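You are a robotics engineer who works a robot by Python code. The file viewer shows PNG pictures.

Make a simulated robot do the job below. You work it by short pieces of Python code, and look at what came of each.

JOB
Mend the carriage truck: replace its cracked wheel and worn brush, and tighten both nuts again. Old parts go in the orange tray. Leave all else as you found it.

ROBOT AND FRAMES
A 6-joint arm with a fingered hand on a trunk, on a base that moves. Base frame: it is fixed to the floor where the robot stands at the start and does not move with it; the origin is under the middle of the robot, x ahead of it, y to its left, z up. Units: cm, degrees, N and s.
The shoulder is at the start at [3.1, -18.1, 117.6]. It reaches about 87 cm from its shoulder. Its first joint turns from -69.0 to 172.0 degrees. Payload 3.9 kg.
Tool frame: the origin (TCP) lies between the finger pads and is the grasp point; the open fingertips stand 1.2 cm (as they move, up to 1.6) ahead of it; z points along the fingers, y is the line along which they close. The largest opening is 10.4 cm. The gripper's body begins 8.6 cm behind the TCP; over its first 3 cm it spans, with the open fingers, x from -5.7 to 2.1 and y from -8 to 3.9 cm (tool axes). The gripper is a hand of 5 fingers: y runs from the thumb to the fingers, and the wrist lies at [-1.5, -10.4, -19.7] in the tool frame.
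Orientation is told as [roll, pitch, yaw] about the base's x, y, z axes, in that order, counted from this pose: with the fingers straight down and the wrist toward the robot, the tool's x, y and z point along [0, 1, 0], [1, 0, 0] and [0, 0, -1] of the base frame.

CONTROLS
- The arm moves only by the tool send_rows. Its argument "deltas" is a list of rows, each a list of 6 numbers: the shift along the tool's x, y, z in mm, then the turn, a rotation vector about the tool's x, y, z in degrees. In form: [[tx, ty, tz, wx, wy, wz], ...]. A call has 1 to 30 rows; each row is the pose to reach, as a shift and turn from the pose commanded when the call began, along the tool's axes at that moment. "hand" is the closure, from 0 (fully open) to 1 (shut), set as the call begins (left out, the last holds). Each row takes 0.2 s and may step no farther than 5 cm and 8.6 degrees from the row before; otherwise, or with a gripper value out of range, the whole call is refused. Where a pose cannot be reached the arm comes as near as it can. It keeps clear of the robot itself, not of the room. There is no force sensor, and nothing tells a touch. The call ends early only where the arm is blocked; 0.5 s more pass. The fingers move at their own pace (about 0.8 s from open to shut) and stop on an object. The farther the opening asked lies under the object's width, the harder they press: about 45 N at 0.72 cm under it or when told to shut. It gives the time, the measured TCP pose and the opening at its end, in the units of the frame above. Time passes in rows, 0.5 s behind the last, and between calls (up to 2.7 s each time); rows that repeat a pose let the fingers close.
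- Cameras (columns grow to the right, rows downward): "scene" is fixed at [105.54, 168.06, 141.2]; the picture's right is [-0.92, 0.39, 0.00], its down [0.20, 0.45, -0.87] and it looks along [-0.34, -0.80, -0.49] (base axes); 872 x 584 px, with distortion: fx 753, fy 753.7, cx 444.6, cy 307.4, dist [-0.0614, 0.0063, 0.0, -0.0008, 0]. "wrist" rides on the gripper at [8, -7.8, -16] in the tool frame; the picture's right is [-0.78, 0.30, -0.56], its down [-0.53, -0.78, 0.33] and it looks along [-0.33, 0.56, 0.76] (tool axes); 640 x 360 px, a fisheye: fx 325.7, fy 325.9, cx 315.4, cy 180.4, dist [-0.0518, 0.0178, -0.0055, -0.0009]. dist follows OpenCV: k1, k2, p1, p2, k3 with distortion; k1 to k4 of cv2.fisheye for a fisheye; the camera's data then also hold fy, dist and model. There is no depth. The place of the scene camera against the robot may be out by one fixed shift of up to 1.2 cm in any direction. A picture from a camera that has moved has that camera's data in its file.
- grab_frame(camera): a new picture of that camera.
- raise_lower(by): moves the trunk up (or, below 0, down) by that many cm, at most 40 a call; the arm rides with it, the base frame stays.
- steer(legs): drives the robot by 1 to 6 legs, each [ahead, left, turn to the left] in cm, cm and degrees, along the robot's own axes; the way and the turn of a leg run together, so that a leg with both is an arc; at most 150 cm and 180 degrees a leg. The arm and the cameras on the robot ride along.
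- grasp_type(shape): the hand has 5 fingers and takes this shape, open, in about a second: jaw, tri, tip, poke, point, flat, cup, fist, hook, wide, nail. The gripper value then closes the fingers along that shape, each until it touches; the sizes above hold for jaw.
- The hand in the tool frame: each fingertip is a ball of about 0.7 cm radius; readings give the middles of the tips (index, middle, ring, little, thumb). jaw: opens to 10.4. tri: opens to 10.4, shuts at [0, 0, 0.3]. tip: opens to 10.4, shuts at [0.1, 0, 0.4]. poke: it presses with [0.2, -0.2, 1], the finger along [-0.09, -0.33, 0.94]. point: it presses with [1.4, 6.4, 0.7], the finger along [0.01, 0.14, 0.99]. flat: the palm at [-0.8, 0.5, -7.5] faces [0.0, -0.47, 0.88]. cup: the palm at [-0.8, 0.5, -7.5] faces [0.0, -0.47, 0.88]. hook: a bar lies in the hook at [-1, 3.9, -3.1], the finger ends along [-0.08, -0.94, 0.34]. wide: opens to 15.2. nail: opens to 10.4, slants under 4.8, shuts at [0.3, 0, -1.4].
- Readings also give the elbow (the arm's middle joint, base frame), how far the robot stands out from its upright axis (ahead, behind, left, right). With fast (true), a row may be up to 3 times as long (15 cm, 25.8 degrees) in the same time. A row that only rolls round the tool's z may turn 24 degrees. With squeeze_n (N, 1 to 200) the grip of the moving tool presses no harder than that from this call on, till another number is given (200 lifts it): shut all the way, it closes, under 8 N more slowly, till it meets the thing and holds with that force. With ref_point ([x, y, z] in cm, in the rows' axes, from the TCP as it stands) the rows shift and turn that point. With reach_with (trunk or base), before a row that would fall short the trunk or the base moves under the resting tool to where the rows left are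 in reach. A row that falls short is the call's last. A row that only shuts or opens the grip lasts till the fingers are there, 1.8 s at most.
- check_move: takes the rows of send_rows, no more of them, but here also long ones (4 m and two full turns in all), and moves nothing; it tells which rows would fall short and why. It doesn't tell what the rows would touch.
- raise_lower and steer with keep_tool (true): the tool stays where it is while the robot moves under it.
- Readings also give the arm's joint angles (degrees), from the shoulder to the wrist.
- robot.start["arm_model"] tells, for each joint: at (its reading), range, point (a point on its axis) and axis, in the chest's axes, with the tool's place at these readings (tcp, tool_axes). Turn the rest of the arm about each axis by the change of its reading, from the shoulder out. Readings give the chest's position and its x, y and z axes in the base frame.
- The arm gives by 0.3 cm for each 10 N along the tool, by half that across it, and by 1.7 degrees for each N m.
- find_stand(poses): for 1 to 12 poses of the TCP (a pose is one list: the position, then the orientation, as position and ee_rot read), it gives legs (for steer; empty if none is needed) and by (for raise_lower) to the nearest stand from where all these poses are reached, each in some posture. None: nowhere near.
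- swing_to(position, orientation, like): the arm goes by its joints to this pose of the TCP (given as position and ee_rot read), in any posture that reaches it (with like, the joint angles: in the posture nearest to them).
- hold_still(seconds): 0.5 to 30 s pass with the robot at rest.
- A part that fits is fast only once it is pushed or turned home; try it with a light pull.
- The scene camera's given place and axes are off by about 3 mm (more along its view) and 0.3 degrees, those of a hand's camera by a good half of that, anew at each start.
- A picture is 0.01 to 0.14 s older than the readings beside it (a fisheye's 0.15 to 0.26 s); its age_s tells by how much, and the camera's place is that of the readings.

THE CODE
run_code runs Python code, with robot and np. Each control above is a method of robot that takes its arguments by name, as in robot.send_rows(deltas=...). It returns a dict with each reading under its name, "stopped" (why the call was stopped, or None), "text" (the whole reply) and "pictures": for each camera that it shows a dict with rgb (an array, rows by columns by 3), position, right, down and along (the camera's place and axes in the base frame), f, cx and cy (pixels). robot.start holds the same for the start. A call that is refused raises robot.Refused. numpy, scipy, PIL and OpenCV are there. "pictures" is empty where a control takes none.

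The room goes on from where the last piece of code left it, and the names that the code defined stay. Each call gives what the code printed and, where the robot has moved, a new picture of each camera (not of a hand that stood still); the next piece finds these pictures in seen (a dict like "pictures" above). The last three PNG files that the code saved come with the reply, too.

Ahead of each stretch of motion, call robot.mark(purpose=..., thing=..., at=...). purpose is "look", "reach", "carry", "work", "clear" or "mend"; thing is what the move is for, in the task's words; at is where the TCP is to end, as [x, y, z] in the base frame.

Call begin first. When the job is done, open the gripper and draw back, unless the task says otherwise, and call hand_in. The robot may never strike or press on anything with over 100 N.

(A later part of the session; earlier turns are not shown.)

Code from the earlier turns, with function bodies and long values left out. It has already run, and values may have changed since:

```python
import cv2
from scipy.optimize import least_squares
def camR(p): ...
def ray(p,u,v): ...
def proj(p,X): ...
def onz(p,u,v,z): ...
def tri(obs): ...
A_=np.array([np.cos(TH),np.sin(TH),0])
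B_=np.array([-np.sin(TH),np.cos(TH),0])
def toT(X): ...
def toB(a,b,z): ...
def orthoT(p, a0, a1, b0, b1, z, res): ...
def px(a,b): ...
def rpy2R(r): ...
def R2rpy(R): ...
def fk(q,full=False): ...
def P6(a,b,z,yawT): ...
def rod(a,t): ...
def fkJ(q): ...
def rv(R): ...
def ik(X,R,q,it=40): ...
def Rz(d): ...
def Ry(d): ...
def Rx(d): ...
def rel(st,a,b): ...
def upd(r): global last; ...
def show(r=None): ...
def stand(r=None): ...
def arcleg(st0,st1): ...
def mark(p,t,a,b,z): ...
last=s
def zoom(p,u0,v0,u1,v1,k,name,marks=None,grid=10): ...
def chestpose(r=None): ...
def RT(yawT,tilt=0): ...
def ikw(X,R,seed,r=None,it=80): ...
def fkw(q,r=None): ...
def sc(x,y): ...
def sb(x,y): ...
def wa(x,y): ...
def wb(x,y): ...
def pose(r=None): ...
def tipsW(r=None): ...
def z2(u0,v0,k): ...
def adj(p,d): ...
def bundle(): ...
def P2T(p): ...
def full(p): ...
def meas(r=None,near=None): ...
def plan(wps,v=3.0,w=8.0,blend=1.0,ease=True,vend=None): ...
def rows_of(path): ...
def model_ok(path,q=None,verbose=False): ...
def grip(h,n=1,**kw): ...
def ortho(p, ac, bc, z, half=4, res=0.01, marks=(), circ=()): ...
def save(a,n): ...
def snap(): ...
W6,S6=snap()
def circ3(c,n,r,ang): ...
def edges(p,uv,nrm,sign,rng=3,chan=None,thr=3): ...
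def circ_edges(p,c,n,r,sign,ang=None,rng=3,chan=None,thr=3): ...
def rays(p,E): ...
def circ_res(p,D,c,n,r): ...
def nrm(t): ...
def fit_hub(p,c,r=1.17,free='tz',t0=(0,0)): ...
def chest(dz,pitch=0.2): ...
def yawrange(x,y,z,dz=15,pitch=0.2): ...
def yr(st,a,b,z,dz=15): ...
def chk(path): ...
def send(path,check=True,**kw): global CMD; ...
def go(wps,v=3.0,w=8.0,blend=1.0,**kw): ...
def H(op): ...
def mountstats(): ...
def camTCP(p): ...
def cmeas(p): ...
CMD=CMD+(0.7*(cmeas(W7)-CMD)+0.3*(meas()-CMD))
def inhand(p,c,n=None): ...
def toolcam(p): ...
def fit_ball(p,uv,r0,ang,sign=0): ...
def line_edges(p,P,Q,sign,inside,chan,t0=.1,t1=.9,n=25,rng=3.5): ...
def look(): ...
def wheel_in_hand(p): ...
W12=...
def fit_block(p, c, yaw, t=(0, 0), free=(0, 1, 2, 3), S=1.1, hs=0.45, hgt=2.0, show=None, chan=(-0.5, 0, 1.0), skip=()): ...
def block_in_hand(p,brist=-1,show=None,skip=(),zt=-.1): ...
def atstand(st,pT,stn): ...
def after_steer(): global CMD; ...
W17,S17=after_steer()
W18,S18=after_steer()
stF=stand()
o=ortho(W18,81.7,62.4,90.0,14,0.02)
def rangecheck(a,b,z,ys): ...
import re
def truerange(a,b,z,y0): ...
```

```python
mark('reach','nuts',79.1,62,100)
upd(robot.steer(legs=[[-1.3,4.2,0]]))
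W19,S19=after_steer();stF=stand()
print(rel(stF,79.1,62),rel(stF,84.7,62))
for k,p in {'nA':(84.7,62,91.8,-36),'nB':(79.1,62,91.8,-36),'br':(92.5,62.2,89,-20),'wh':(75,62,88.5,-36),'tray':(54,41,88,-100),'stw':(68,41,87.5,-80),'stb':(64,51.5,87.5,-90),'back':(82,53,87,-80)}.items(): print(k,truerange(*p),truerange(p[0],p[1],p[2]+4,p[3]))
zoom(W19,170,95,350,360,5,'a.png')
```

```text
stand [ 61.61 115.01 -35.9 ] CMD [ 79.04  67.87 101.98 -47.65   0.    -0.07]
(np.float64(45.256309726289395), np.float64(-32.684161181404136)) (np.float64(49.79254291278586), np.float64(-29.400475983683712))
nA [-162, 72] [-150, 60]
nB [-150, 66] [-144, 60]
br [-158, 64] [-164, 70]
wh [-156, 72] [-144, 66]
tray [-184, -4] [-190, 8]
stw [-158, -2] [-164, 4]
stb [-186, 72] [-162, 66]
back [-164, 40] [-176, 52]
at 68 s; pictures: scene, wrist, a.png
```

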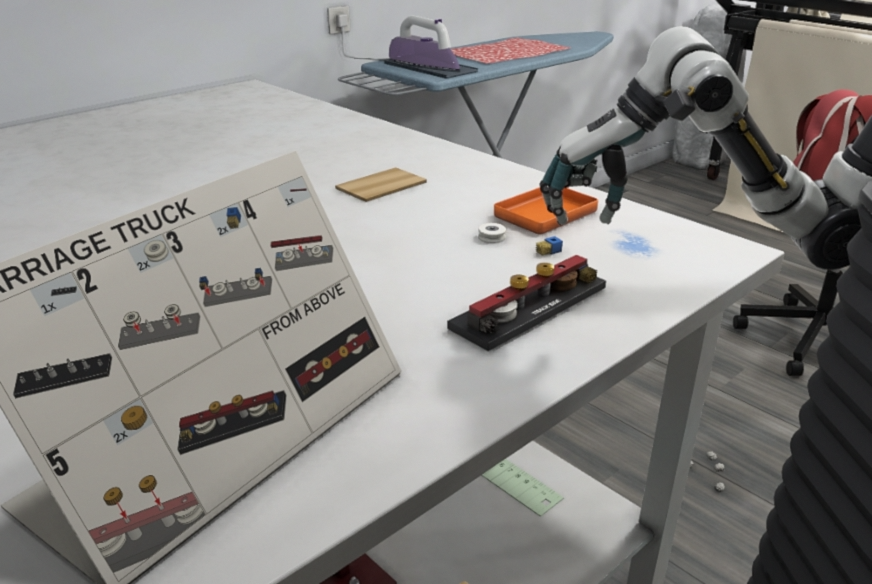

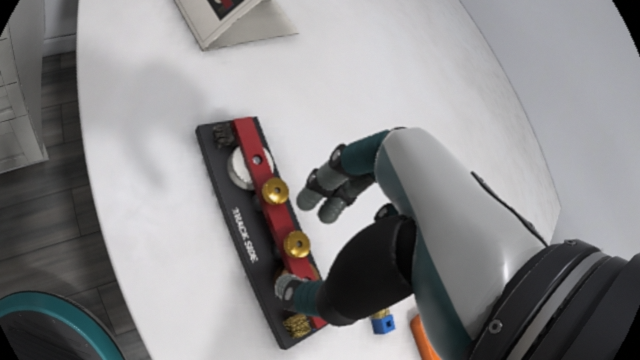

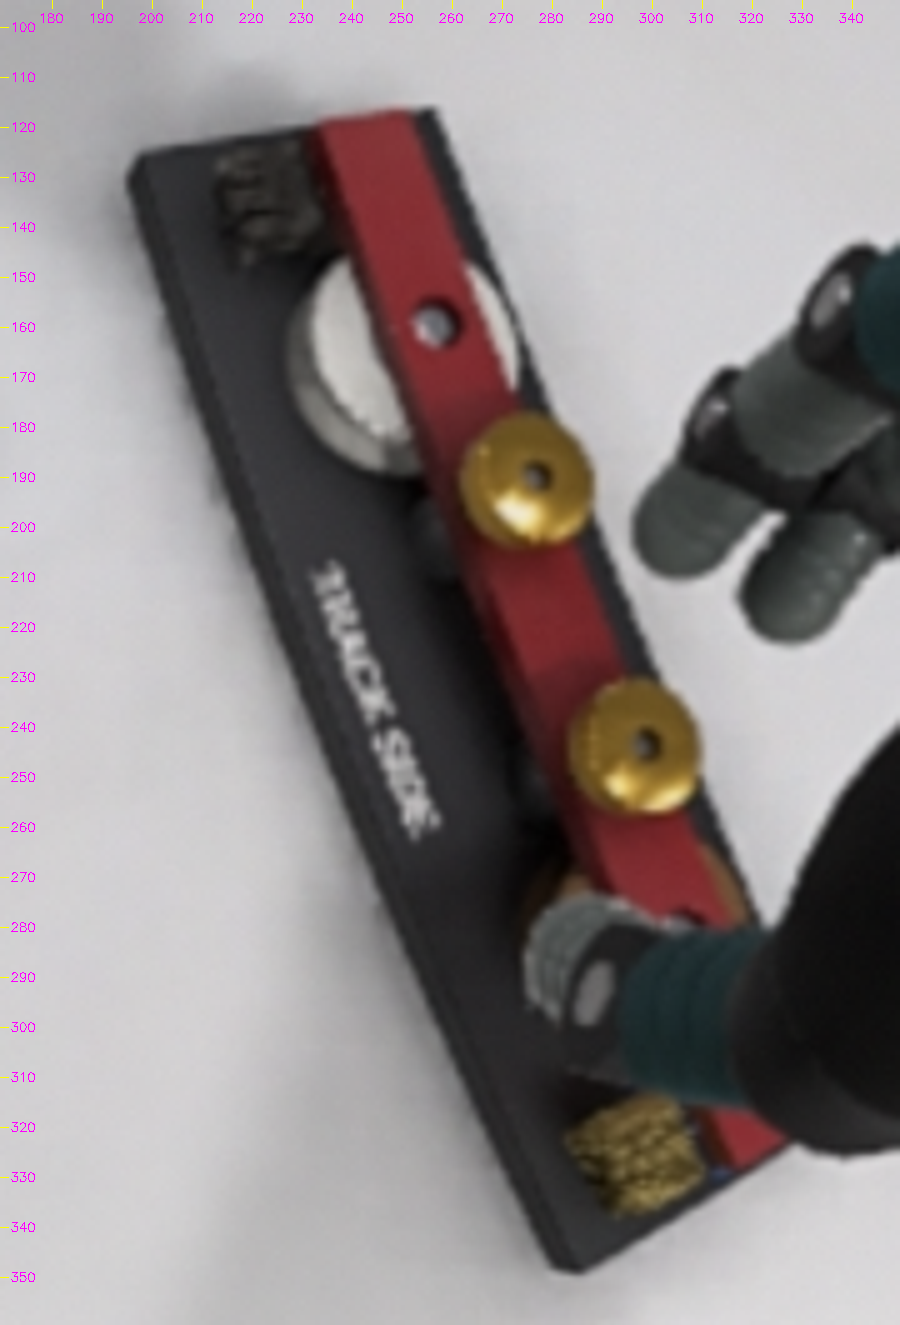

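```python
mark('reach','first nut',79.1,62,91.8)
go([[79.1,62.1,94.6,-135]],v=2,w=8,blend=1.0)
W20,S20=look();print(cmeas(W20)-CMD)
zoom(W20,110,150,400,360,5,'a.png')
save(ortho(W20,81.7,62.4,91.4,6,0.012),'b.png')
zoom(S20,440,190,640,360,6,'c.png',marks=proj(S20,tipsW()))
```

```text
t 71.4 cmd [  79.1   62.1   94.6 -135. ] err [ 0.14 -0.07  0.    0.2   0.07  0.21] open 4.09 tips [[0.81, 2.82, 0.43], [-0.93, 2.87, 0.38], [0.06, -2.92, 0.31]]
[ 0.26  0.18 -0.09 -0.02  0.14  0.23]
at 71 s; pictures: scene, wrist, a.png, b.png, c.png
```

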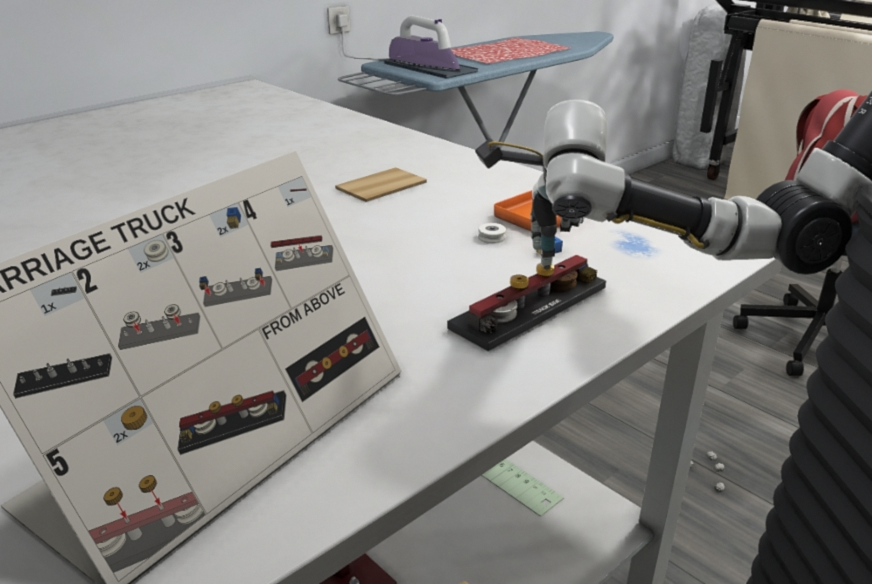

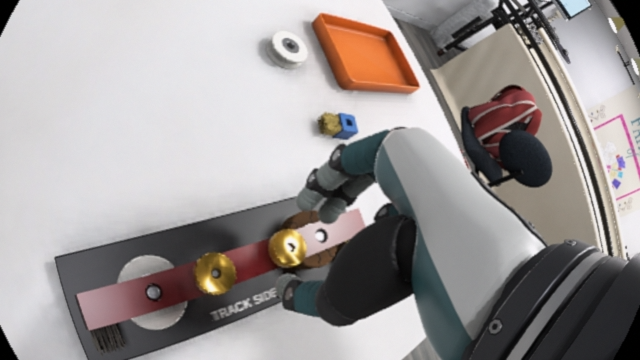

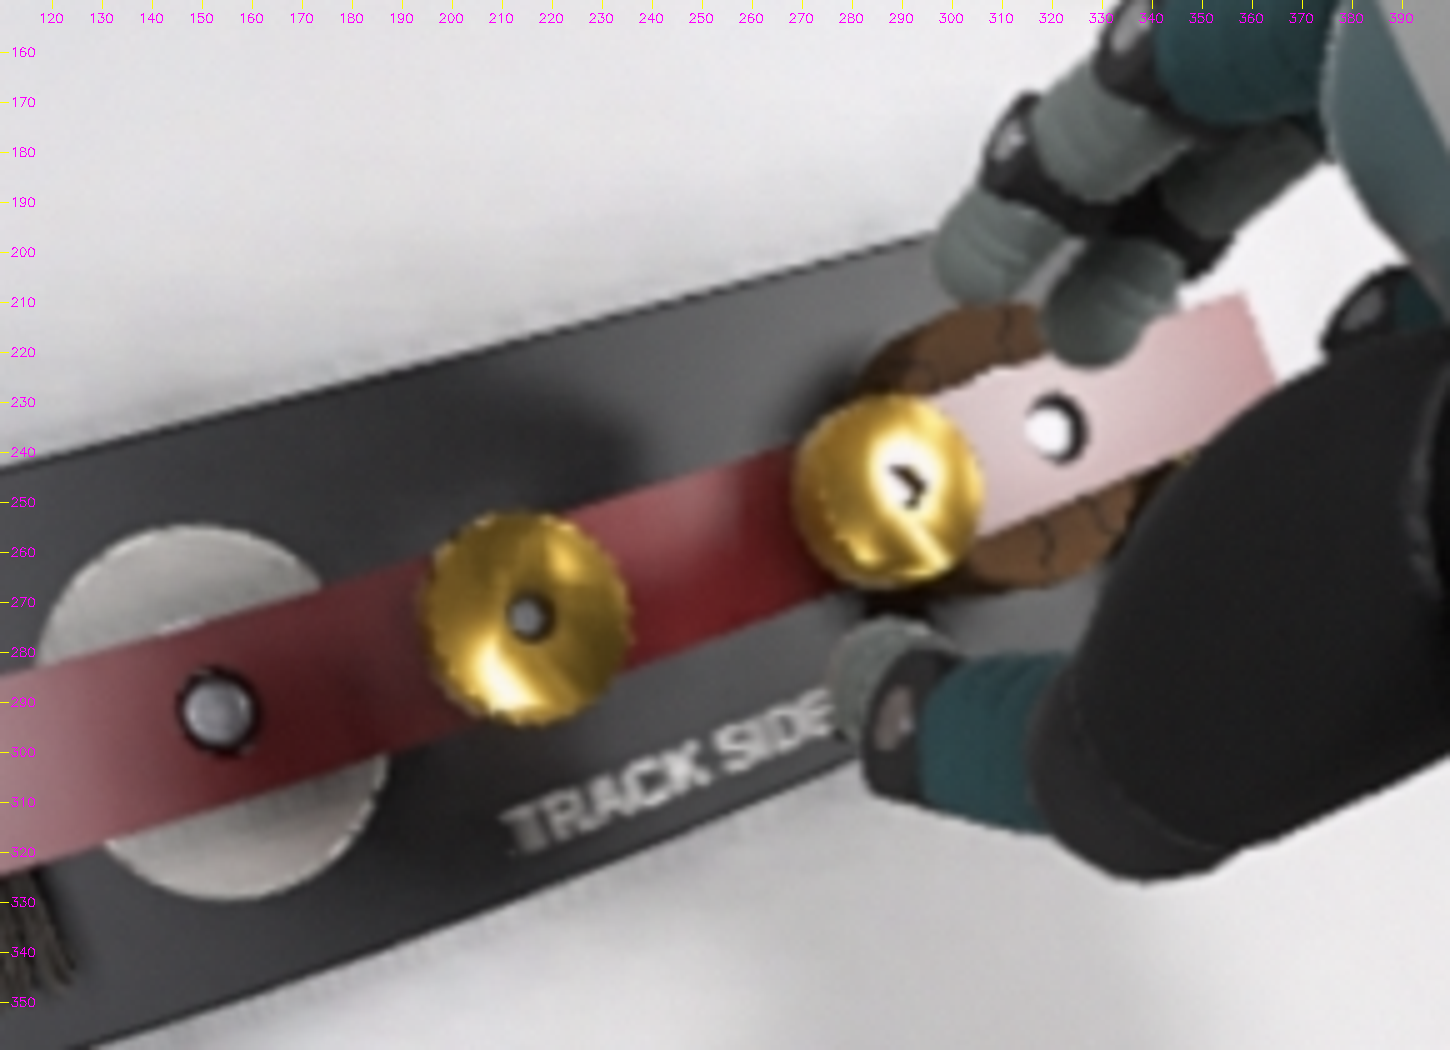

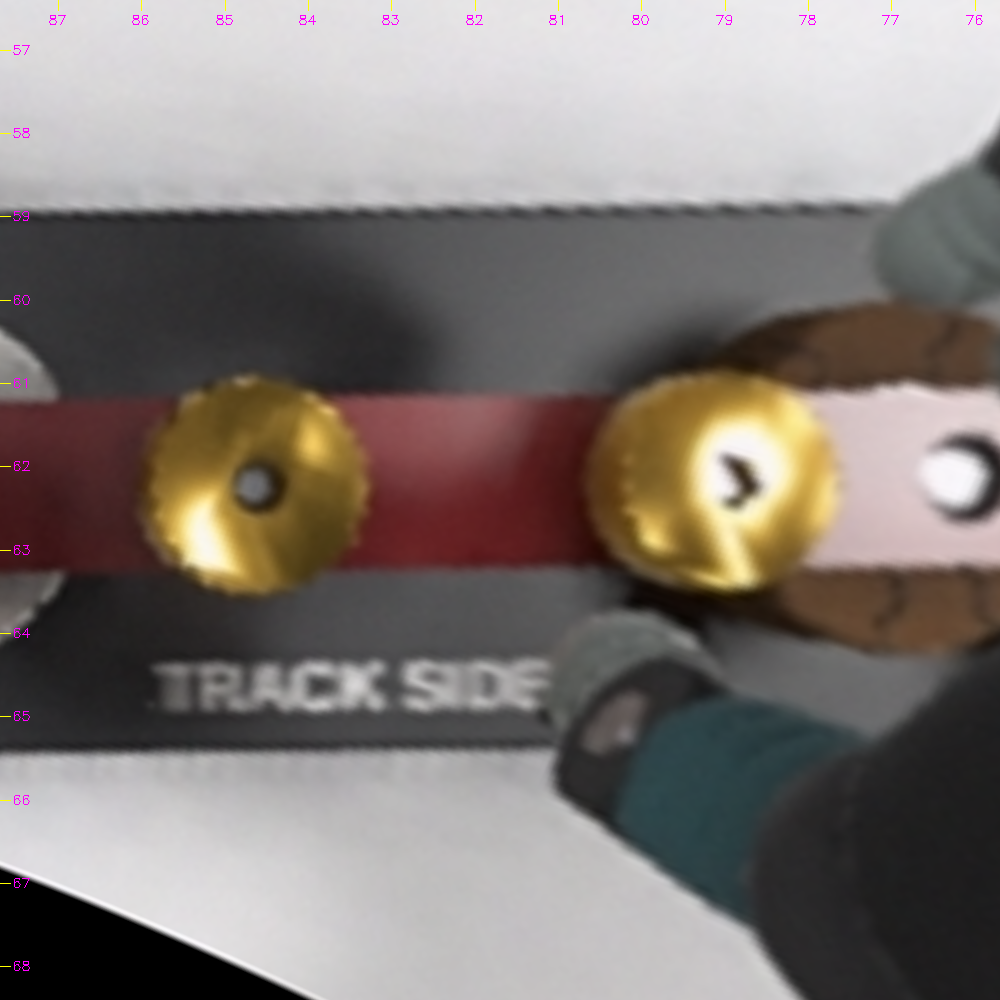

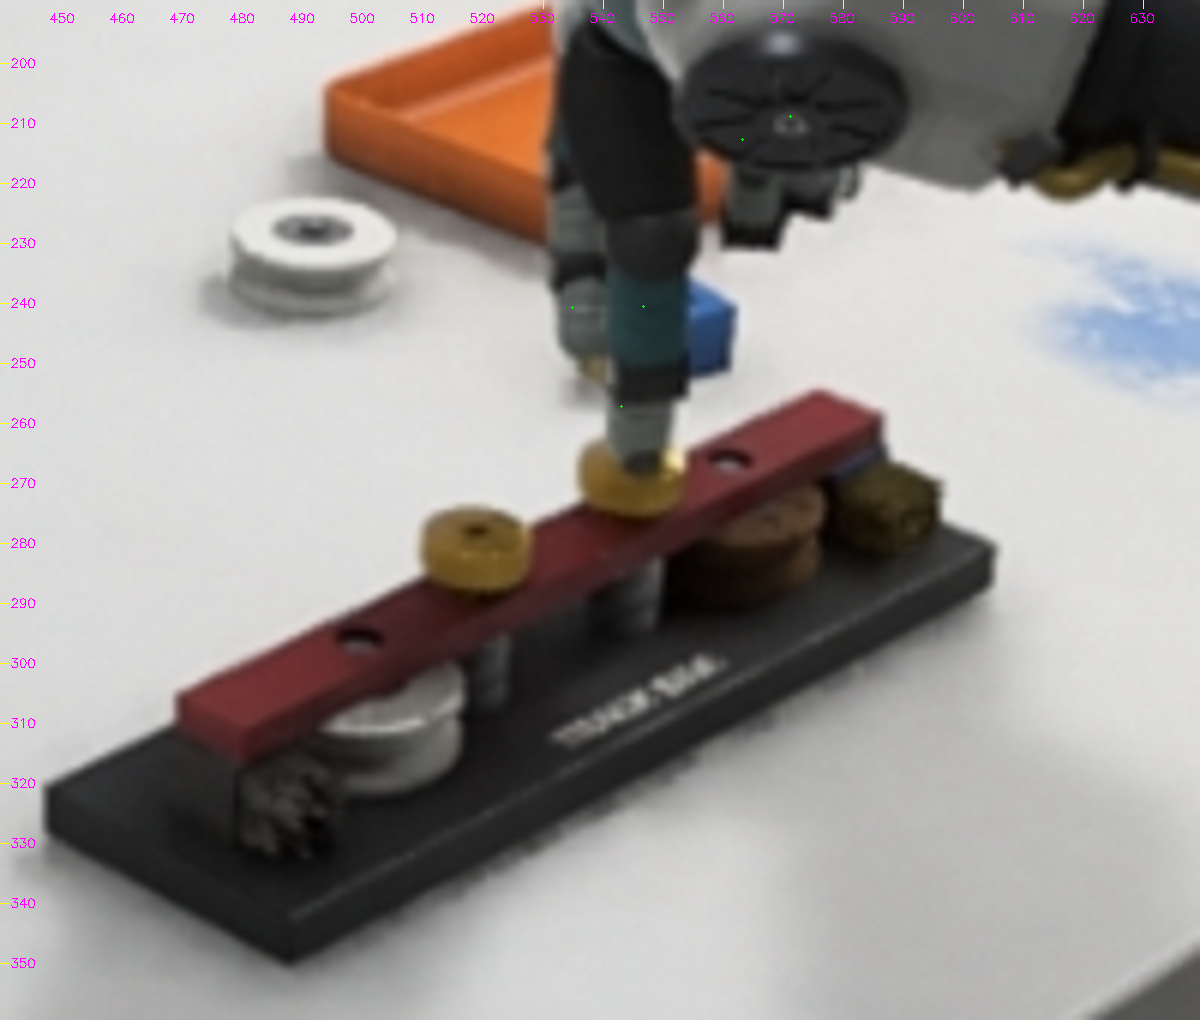

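```python
HAND=np.zeros((360,640),np.uint8)
cv2.fillPoly(HAND,[np.array([(278,200),(300,165),(335,138),(400,120),(640,225),(640,360),(425,360),(405,300),(345,333),(290,320),(268,305),(268,270),(282,240)],np.int32)],1)
GP=dict(a0=81.8,b0=62.15,psi=0.8,zt=85.6,zb=86.9,Lb=13.2,Wb=4.0,ob=0.0,zr=90.1,Lr=11.8,Wr=1.1,ah=6.7,rh=.55,an=2.8,zn=91.4,rn=.33,zw=89.0,rw=2.38,hr=.8,oa=0.,oar=0.,obr=0.)
def TK(g,x,y,z):
    x,y,z=np.broadcast_arrays(*[np.atleast_1d(np.array(v,float)) for v in (x,y,z)]);c,s_=np.cos(np.radians(g['psi'])),np.sin(np.radians(g['psi']))
    a=g['a0']+c*x-s_*y;b=g['b0']+s_*x+c*y
    return a[:,None]*A_+b[:,None]*B_+z[:,None]*np.array([0,0,1.])
def camK(g,p):
    t=toT(p['position']);c,s_=np.cos(np.radians(g['psi'])),np.sin(np.radians(g['psi']));d=t[:2]-[g['a0'],g['b0']];return np.array([c*d[0]+s_*d[1],-s_*d[0]+c*d[1],t[2]])
GRAY=(.33,.34,.33);RED=(1,-.5,-.2)
def feats(g,ck,parts):
    # each: name, fn(g,t)->points, t samples, sign (outward), inside fn, channel
    Fs=[]
    def line(name,P,Q,ins,sign,ch,n,t0=.04,t1=.96):
        Fs.append((name,lambda g,t:TK(g,*(np.array(P(g))[None]+(np.array(Q(g))-np.array(P(g)))[None]*t[:,None]).T),np.linspace(t0,t1,n),sign,ins,ch))
    def circ(name,C,sign,ch,a0=0,a1=360,n=24):
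        Fs.append((name,lambda g,t:TK(g,C(g)[0]+C(g)[3]*np.cos(t*2*np.pi),C(g)[1]+C(g)[3]*np.sin(t*2*np.pi),C(g)[2]),np.linspace(a0,a1,n,endpoint=False)/360,sign,lambda g:C(g)[:3],ch))
    if 'base' in parts:
        for sy in (1,-1):
            zk='zt' if sy*(ck[1]-g['ob'])>g['Wb'] else 'zb'
            line('baseL%d'%sy,lambda g,sy=sy,zk=zk:(g['oa']-g['Lb'],g['ob']+sy*g['Wb'],g[zk]),lambda g,sy=sy,zk=zk:(g['oa']+g['Lb'],g['ob']+sy*g['Wb'],g[zk]),lambda g:(0,0,g['zb']),+1,GRAY,40)
        for sx in (1,-1):
            zk='zt' if sx*ck[0]>g['Lb'] else 'zb'
            line('baseS%d'%sx,lambda g,sx=sx,zk=zk:(g['oa']+sx*g['Lb'],g['ob']-g['Wb'],g[zk]),lambda g,sx=sx,zk=zk:(g['oa']+sx*g['Lb'],g['ob']+g['Wb'],g[zk]),lambda g:(0,0,g['zb']),+1,GRAY,20)
    if 'bar' in parts:
        for sy in (1,-1):
            if sy*ck[1]>g['Wr']: continue
            line('barL%d'%sy,lambda g,sy=sy:(g['oar']-g['Lr'],g['obr']+sy*g['Wr'],g['zr']),lambda g,sy=sy:(g['oar']+g['Lr'],g['obr']+sy*g['Wr'],g['zr']),lambda g:(0,0,g['zr']),-1,RED,40)
        for sx in (1,-1):
            if sx*ck[0]<g['Lr']: line('barS%d'%sx,lambda g,sx=sx:(g['oar']+sx*g['Lr'],g['obr']-g['Wr'],g['zr']),lambda g,sx=sx:(g['oar']+sx*g['Lr'],g['obr']+g['Wr'],g['zr']),lambda g:(0,0,g['zr']),-1,RED,8,.15,.85)
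            circ('hole%d'%sx,lambda g,sx=sx:(g['oar']+sx*g['ah'],g['obr'],g['zr'],g['rh']),+1,(1,-.6,0))
    for sx,nm in ((1,'nutA'),(-1,'nutB')):
        if nm in parts: circ(nm,lambda g,sx=sx:(sx*g['an'],0,g['zn'],g['rn']),+1,(.6,.6,-.8),n=16)
    return Fs
def measure(p,g,parts,rng):
    out=[];ck=camK(g,p)
    for name,fn,t,sign,ins,ch in feats(g,ck,parts):
        X=fn(g,t);uv=proj(p,X);tg=proj(p,fn(g,t+1e-3))-uv;nr=np.stack([tg[:,1],-tg[:,0]],1);nr/=np.linalg.norm(nr,axis=1)[:,None]
        I=TK(g,*ins(g))[0];nr*=-np.sign((nr*(proj(p,X+(I-X)*.02)-uv)).sum(1))[:,None]
        Hh,Ww=p['rgb'].shape[:2];m=(uv[:,0]>5)&(uv[:,0]<Ww-6)&(uv[:,1]>5)&(uv[:,1]<Hh-6)
        if p['model']=='fisheye':
            m&=np.hypot(uv[:,0]-315,uv[:,1]-180)<335; iu=np.clip(uv.astype(int),0,[639,359]); m&=HAND[iu[:,1],iu[:,0]]==0
        if m.sum()==0: continue
        e,ok=edges(p,uv[m],nr[m],sign,rng,ch,thr=(10 if name.startswith('base') else 3))
        if ok.sum(): out.append((name,fn,t[m][ok],e[ok],nr[m][ok]))
    return out
def fit_truck(views,g,free,parts,sp=.1,sr=.1,rngs=(4,2.5,1.5),verbose=True):
    g=dict(g);D=np.zeros((len(views),6))+1e-7
    for rng in rngs:
        Ms=[measure(adj(p,d),g,pp,rng) for p,d,pp in zip(views,D,parts)]
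        def f(x):
            gg=dict(g);gg.update(zip(free,x[:len(free)]));DD=x[len(free):].reshape(-1,6);r=[]
            for p,d,M_ in zip(views,DD,Ms):
                q=adj(p,d)
                for name,fn,t,e,nr in M_:
                    z=((proj(q,fn(gg,t))-e)*nr).sum(1)/0.35; r.append(np.sign(z)*np.sqrt(np.log1p(z*z))*0.7)
                r+=[d[:3]/sp,d[3:]/sr]
            return np.concatenate(r)
        o=least_squares(f,np.r_[[g[k] for k in free],D.ravel()],x_scale=.1,diff_step=None,max_nfev=25)
        g.update(zip(free,o.x[:len(free)]));D=o.x[len(free):].reshape(-1,6)
    if verbose: print({k:round(float(g[k]),3) for k in free},'rms',np.sqrt(np.mean(o.fun**2)).round(2),len(o.fun));print(np.array([np.r_[toT(d[:3]),d[3:]] for d in D]))
    return g,D
def overlay(p,g,parts,box,k,name):
    pts=np.vstack([proj(p,fn(g,t)) for _,fn,t,_,_,_ in feats(g,camK(g,p),parts)]);return zoom(p,*box,k,name,marks=pts,grid=20)
ALL=('base','bar','nutA','nutB')
a18=z2(140,95,5);a19=z2(170,95,5);a20=z2(110,150,5)
for k,ob in {'nutA':[(W18,*a18(472,456)),(W19,*a19(538,476)),(W20,*a20(530,618))],'nutB':[(W18,*a18(582,745)),(W19,*a19(646,745)),(W20,*a20(906,480))],
 'holeA':[(W18,*a18(383,293)),(W19,*a19(438,322)),(W20,*a20(219,710))],'holeB':[(W18,*a18(633,951)),(W20,*a20(1057,428))],
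 'base+-':[(W18,*a18(416,74)),(W19,*a19(436,108)),(W20,55,257)],'base-+':[(W18,*a18(535,1305)),(W19,*a19(583,1273))],'base--':[(W18,*a18(833,1140)),(W6,108.5,164.5),(W12,48,150.5)]}.items():
    X,e=tri(ob);print(k,toT(X),e)
overlay(W18,GP,ALL,(140,95,330,360),4,'a.png');overlay(W20,GP,ALL,(40,180,400,360),4,'b.png');0
```

```text
nutA [84.57 62.17 91.69] [array([0.6, 0.7]), array([-1.8, -1.5]), array([ 1.6, -1.8])]
nutB [78.96 62.08 91.67] [array([1.1, 1.3]), array([-1.4, -1.5]), array([ 0.6, -0.4])]
holeA [88.46 62.18 90.29] [array([0.6, 0.6]), array([-1.4, -1.4]), array([ 1.4, -1.4])]
holeB [75.22 62.11 90.28] [array([-0.3, -0. ]), array([ 0.2, -0.4])]
base+- [94.64 58.41 87.47] [array([0.5, 0.4]), array([-1., -1.]), array([ 1.1, -0.8])]
base-+ [69.19 66.23 88.38] [array([0.4, 1.5]), array([-0.3, -1.4])]
base-- [68.79 57.65 86.35] [array([-0.3,  0.5]), array([1.3, 0.1]), array([-0.8, -0.5])]
at 71 s; pictures: a.png, b.png
```

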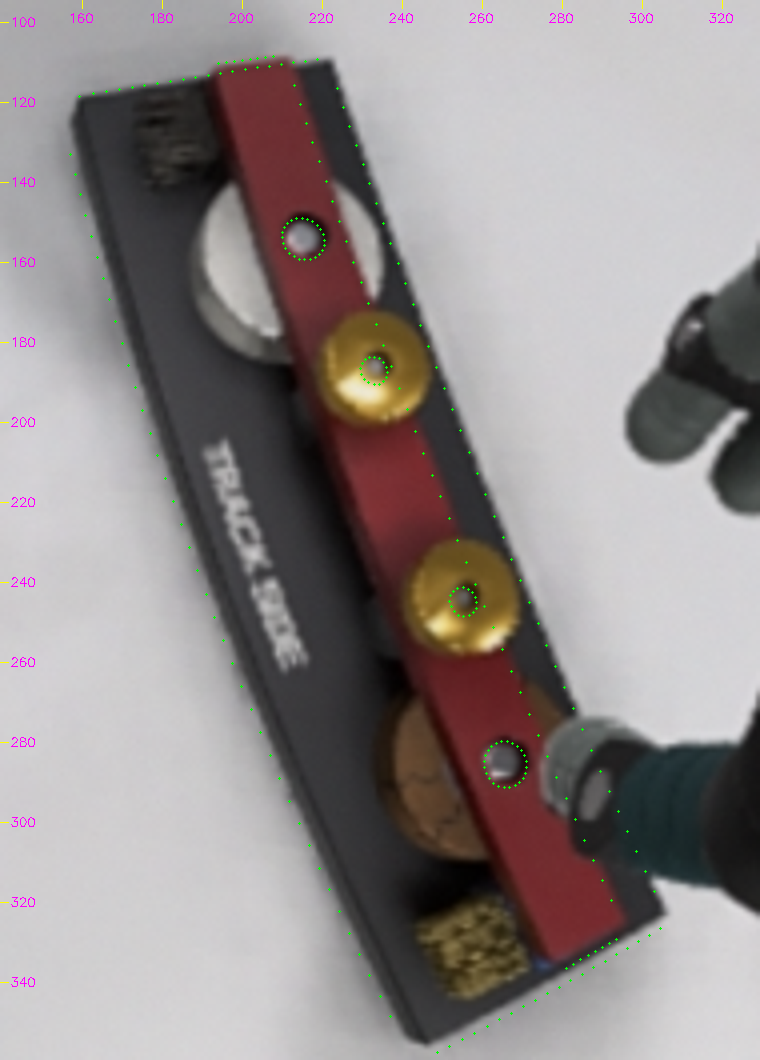

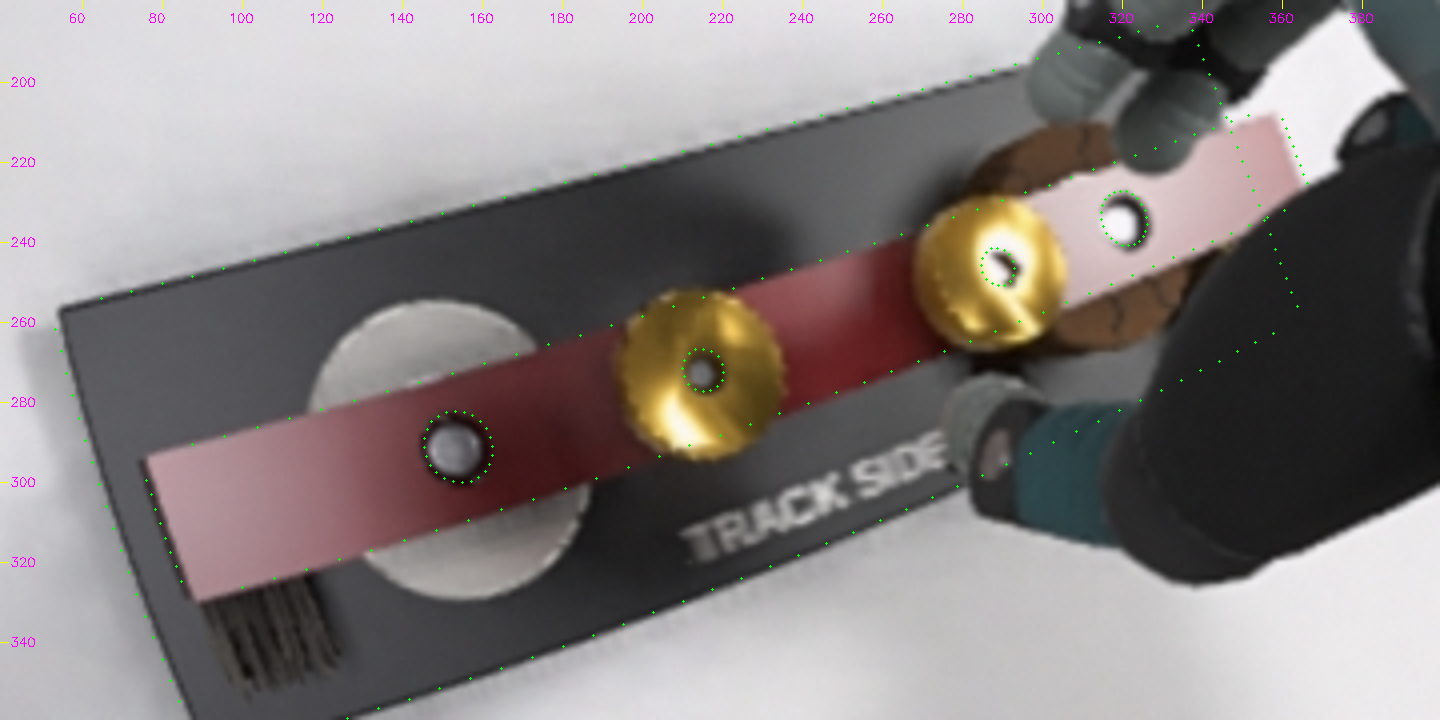

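```python
import time;t0=time.time()
GP.update(Lb=13.0,zr=90.2,zn=91.5)
fr=['a0','b0','psi','zt','zb','Lb','Wb','zr','Lr','Wr','ah','rh','an','zn','rn','oar','obr']
G1,D1=fit_truck([W18,W19,W20],GP,fr,[ALL,ALL,('base','bar','nutA')]);print(time.time()-t0)
G2,D2=fit_truck([W18,W19,W20,W6,S17],G1,fr,[ALL,ALL,('base','bar','nutA'),('base','bar','nutB'),('base','bar')],sp=.15);print(time.time()-t0)
overlay(adj(W18,D2[0]),G2,ALL,(140,95,330,360),4,'a.png');overlay(adj(W6,D2[3]),G2,ALL,(20,0,220,180),6,'b.png');overlay(adj(S17,D2[4]),G2,ALL,(435,240,620,360),7,'c.png');0
```

```text
{'a0': 81.786, 'b0': 62.127, 'psi': 0.548, 'zt': 86.065, 'zb': 87.167, 'Lb': 12.962, 'Wb': 3.979, 'zr': 90.337, 'Lr': 11.563, 'Wr': 1.107, 'ah': 6.687, 'rh': 0.556, 'an': 2.787, 'zn': 91.694, 'rn': 0.316, 'oar': -0.016, 'obr': -0.003} rms 0.43 495
[[-0.07  0.05  0.08 -0.06  0.03 -0.04]
 [ 0.18  0.02 -0.07  0.04  0.03  0.09]
 [-0.12 -0.07 -0.02 -0.02  0.02  0.01]]
5.7719175815582275
{'a0': 81.769, 'b0': 62.046, 'psi': 0.627, 'zt': 85.801, 'zb': 87.041, 'Lb': 13.05, 'Wb': 3.989, 'zr': 90.196, 'Lr': 11.643, 'Wr': 1.11, 'ah': 6.735, 'rh': 0.555, 'an': 2.811, 'zn': 91.558, 'rn': 0.318, 'oar': -0.014, 'obr': -0.012} rms 0.5 758
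[[-0.12  0.07  0.16 -0.06  0.02  0.01]
 [ 0.18  0.09  0.01  0.01  0.07  0.09]
 [-0.09 -0.16 -0.05  0.03 -0.03  0.05]
 [ 0.01  0.07 -0.14 -0.09 -0.02 -0.11]
 [ 0.02 -0.07  0.02 -0.03 -0.02  0.04]]
21.660746574401855
at 71 s; pictures: a.png, b.png, c.png
```

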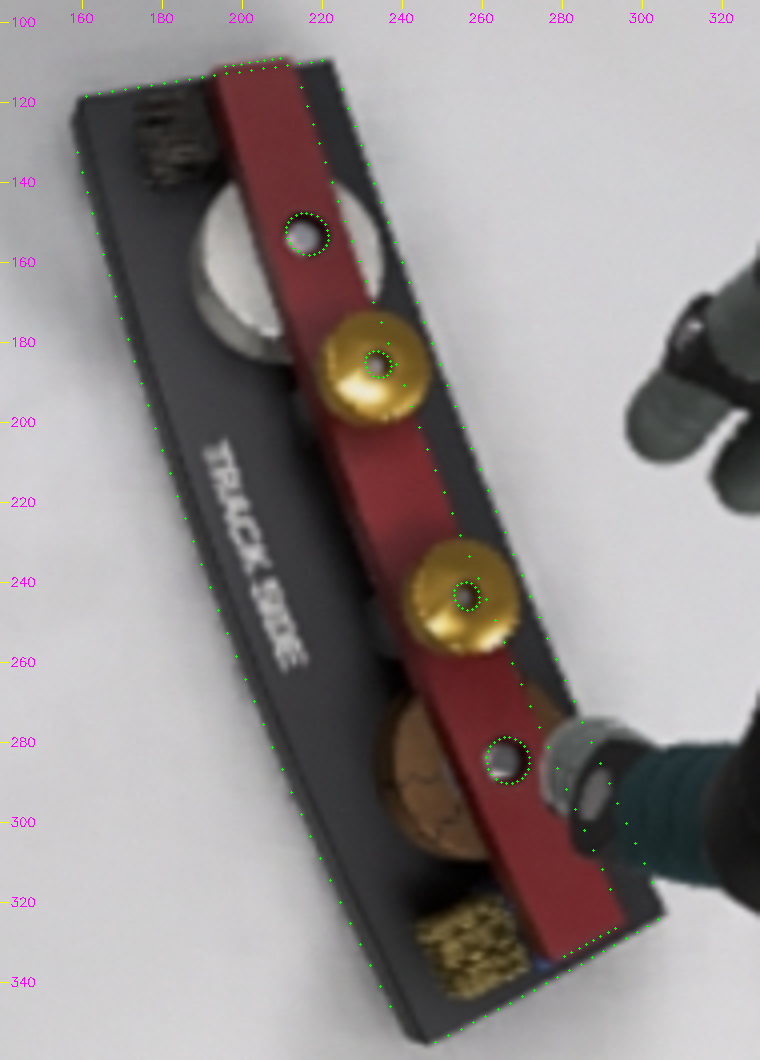

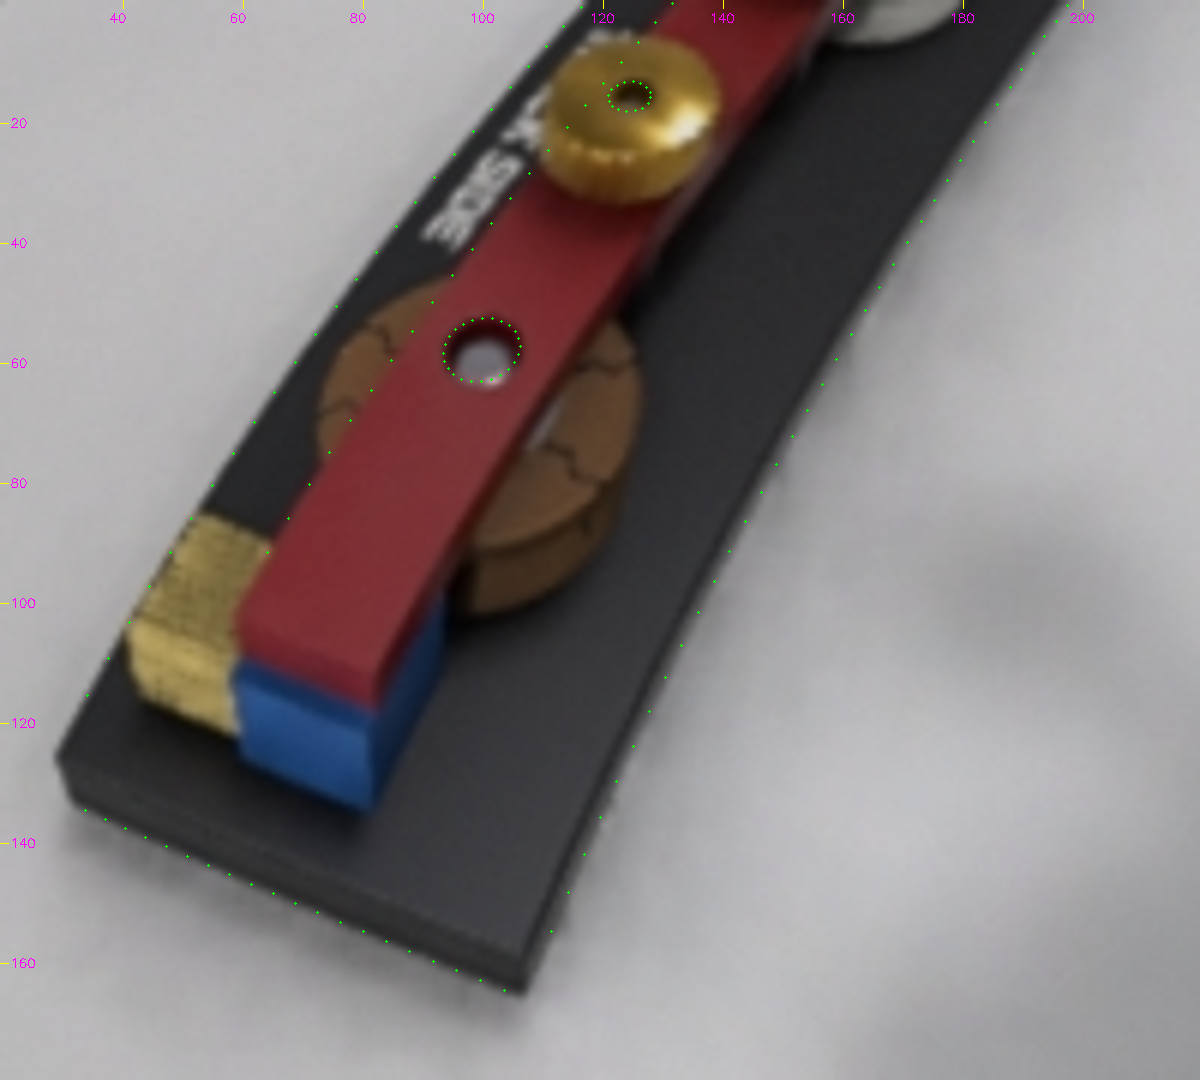

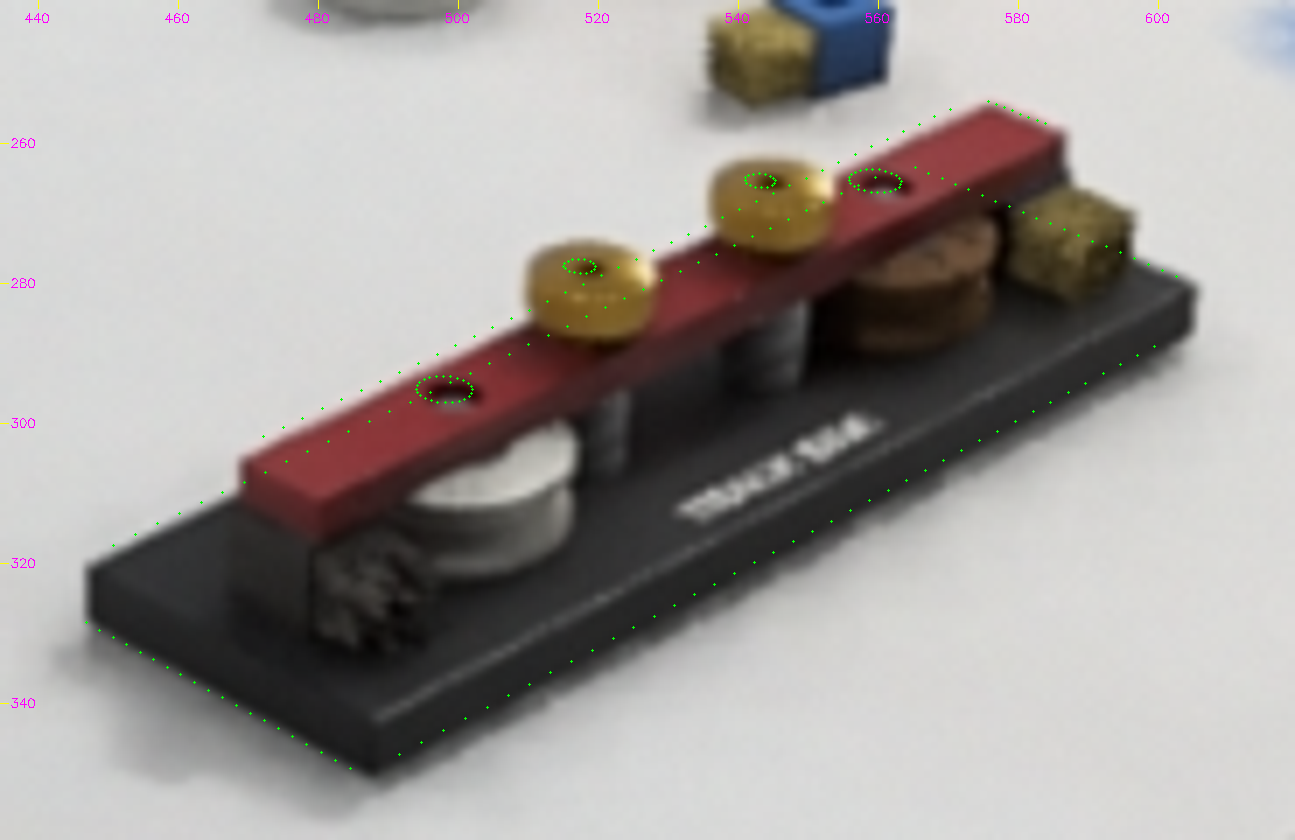

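```python
G=dict(GP);G.update(a0=81.78,b0=62.09,psi=0.58,zt=85.88,zb=87.08,Lb=13.0,Wb=3.99,zr=90.26,Lr=11.6,Wr=1.11,ah=6.71,rh=.555,an=2.8,zn=91.62,rn=.317,oar=0.,obr=0.)
def loc(p,parts=('base','bar'),g=None,sp=.15,sr=.1,rngs=(4,2,1.5)):
    g=g or G;_,D=fit_truck([p],g,[],[parts],sp=sp,sr=sr,rngs=rngs,verbose=False);return adj(p,D[0]),D[0]
def KT(x,y=0,z=0,g=None): return toT(TK(g or G,x,y,z)[0])
def status(p,parts=('base','bar')):
    q,d=loc(p,parts);m=cmeas(q);print('  view shift',np.r_[toT(d[:3]),d[3:]],'true TCP',m,'true-CMD',m-CMD);return q,m
q,m=status(W20,('base','bar','nutA'))
NB=KT(-2.8);NA=KT(2.8);print(NA,NB)
BIAS=np.array([0.14,0.0,-0.06,0,0,0])
def onaxis(N,z,yaw,off=0.08): return full([N[0]-off*np.cos(np.radians(yaw)),N[1]-off*np.sin(np.radians(yaw)),z,yaw])-BIAS
mark('reach','first nut',NB[0],NB[1],92.0)
go([onaxis(NB,92.0,-140)],v=1.0,w=4,blend=.6)
W21,S21=look();q,m=status(W21)
overlay(q,G,ALL,(180,170,380,330),6,'a.png')
zoom(S21,490,215,610,315,9,'b.png');0
```

```text
view shift [-0.08 -0.1  -0.04 -0.03  0.04  0.04] true TCP [  79.27   62.17   94.48 -134.98    0.13    0.28] true-CMD [ 0.17  0.07 -0.12  0.02  0.13  0.28]
[84.58 62.12  0.  ] [78.98 62.06  0.  ]
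t 72.5 cmd [  78.9    62.11   92.06 -140.  ] err [-0.05  0.16 -0.28  0.2   0.06 -0.08] open 4.09 tips [[0.81, 2.82, 0.43], [-0.93, 2.87, 0.38], [0.06, -2.92, 0.31]]
  view shift [ 0.08 -0.09  0.22  0.    0.04  0.32] true TCP [  79.09   62.3    92.08 -139.62    0.18    0.03] true-CMD [0.19 0.19 0.02 0.38 0.18 0.03]
at 73 s; pictures: scene, wrist, a.png, b.png
```

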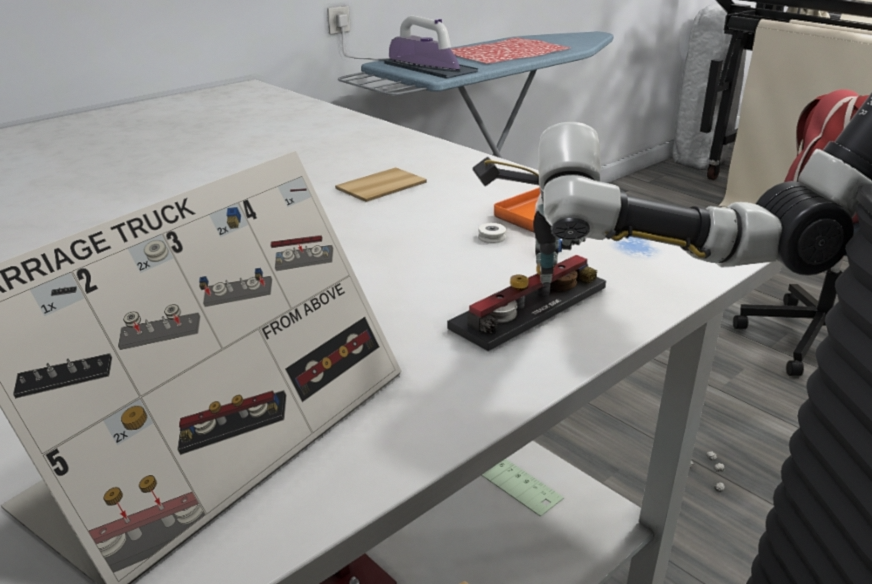

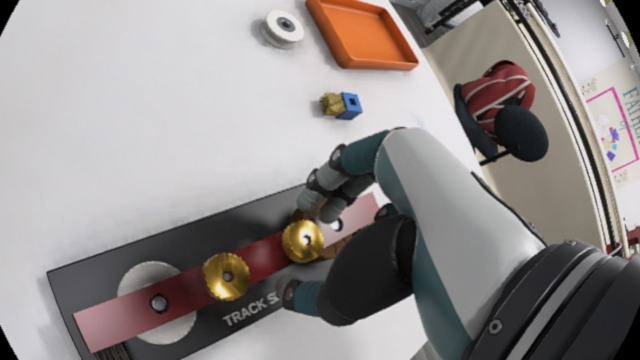

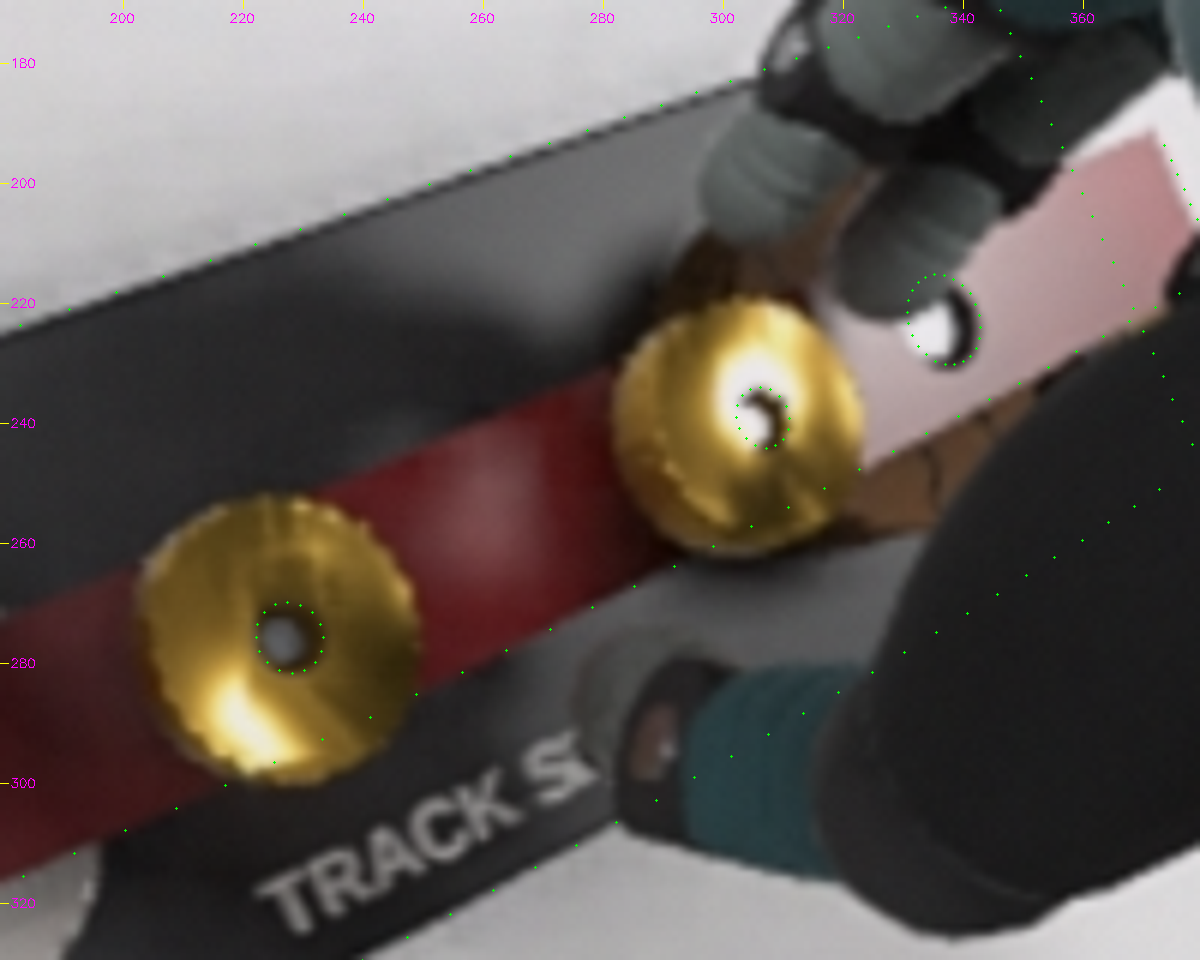

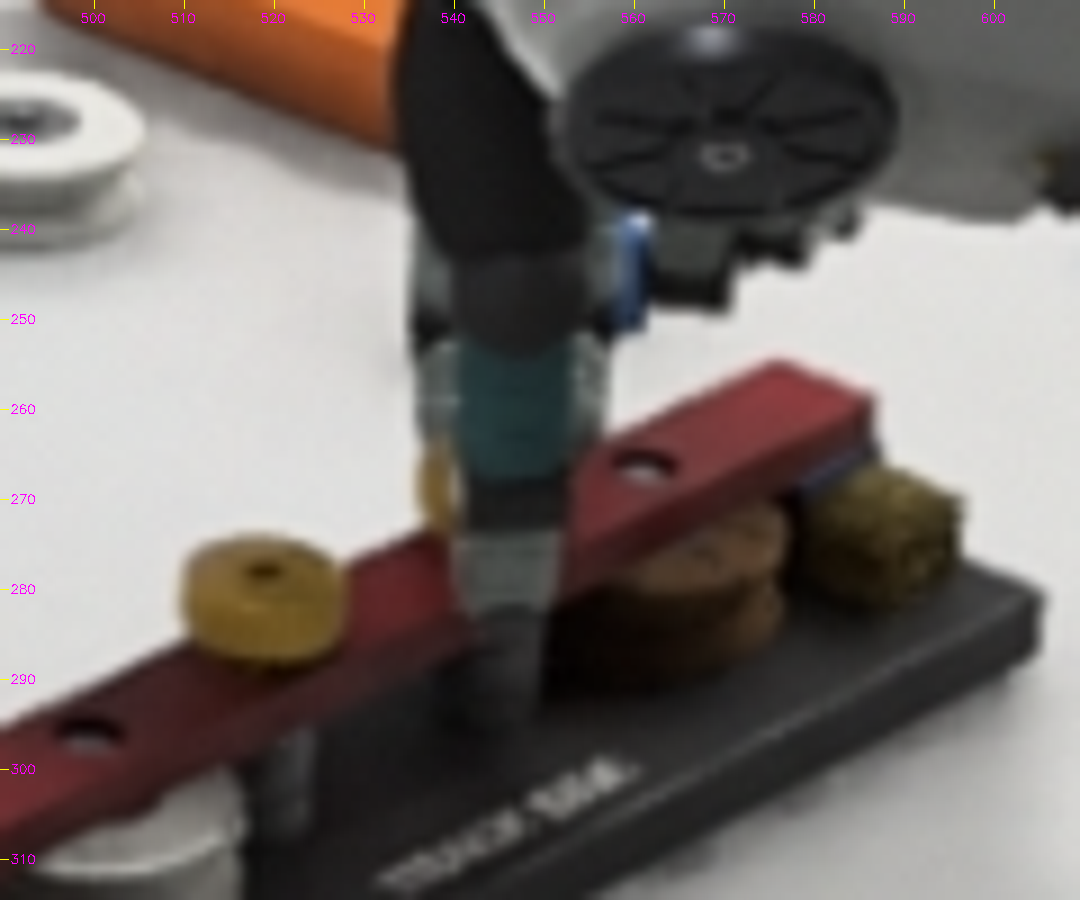

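```python
BIAS=np.array([0.15,0.12,-0.06,0,0,0])
mark('work','first nut',NB[0],NB[1],92.0)
send([onaxis(NB,92.0,-140)],hand=H(1.95),squeeze_n=30)
print(last['opening']);
grip(H(1.95))
def turn(N,z0,z1,y0,y1,step=8.4,**kw):
    n=int(np.ceil(abs(y1-y0)/step))+1
    u=np.r_[0.5,np.ones(n-2),0.5] if n>2 else np.ones(n);u=np.cumsum(u)/u.sum()
    return send([onaxis(N,z0+(z1-z0)*t,y0+(y1-y0)*t) for t in u],**kw)
W22,S22=look();q,m=status(W22)
turn(NB,92.0,92.02,-140,-110,step=6)
W23,S23=look();q,m=status(W23)
zoom(W22,240,180,370,300,8,'a.png');zoom(W23,240,180,370,300,8,'b.png')
zoom(S23,435,215,620,360,7,'c.png',marks=np.vstack([proj(S23,fn(G,t)) for _,fn,t,_,_,_ in feats(G,camK(G,S23),('base',))]));0
```

```text
t 73.2 cmd [  78.89   61.99   92.06 -140.  ] err [ 0.    0.07 -0.14  0.2   0.06 -0.08] open 2.38 tips [[0.94, 1.81, 0.4], [-0.91, 1.74, 0.32], [-0.05, -1.84, 0.25]]
2.38
t 74.0 cmd [  78.89   61.99   92.06 -140.  ] err [ 0.04  0.09 -0.15  0.2   0.06 -0.08] open 2.01 tips [[0.84, 1.58, 0.44], [-0.95, 1.58, 0.3], [0.01, -1.72, 0.19]]
  view shift [-0.02 -0.01 -0.08  0.04  0.04 -0.12] true TCP [  78.98   62.22   91.72 -139.89    0.21    0.04] true-CMD [ 0.09  0.23 -0.34  0.11  0.21  0.04]
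t 75.7 cmd [  78.86   62.02   92.08 -110.  ] err [ 0.08 -0.05 -0.09  0.2   0.06 -0.13] open 2.07 tips [[0.84, 1.58, 0.44], [-0.95, 1.58, 0.3], [0.05, -1.82, 0.29]]
  view shift [ 0.05 -0.07 -0.07  0.07  0.06 -0.11] true TCP [  78.9    62.09   91.86 -109.94    0.13   -0.09] true-CMD [ 0.04  0.08 -0.22  0.06  0.13 -0.09]
at 76 s; pictures: scene, wrist, a.png, b.png, c.png
```

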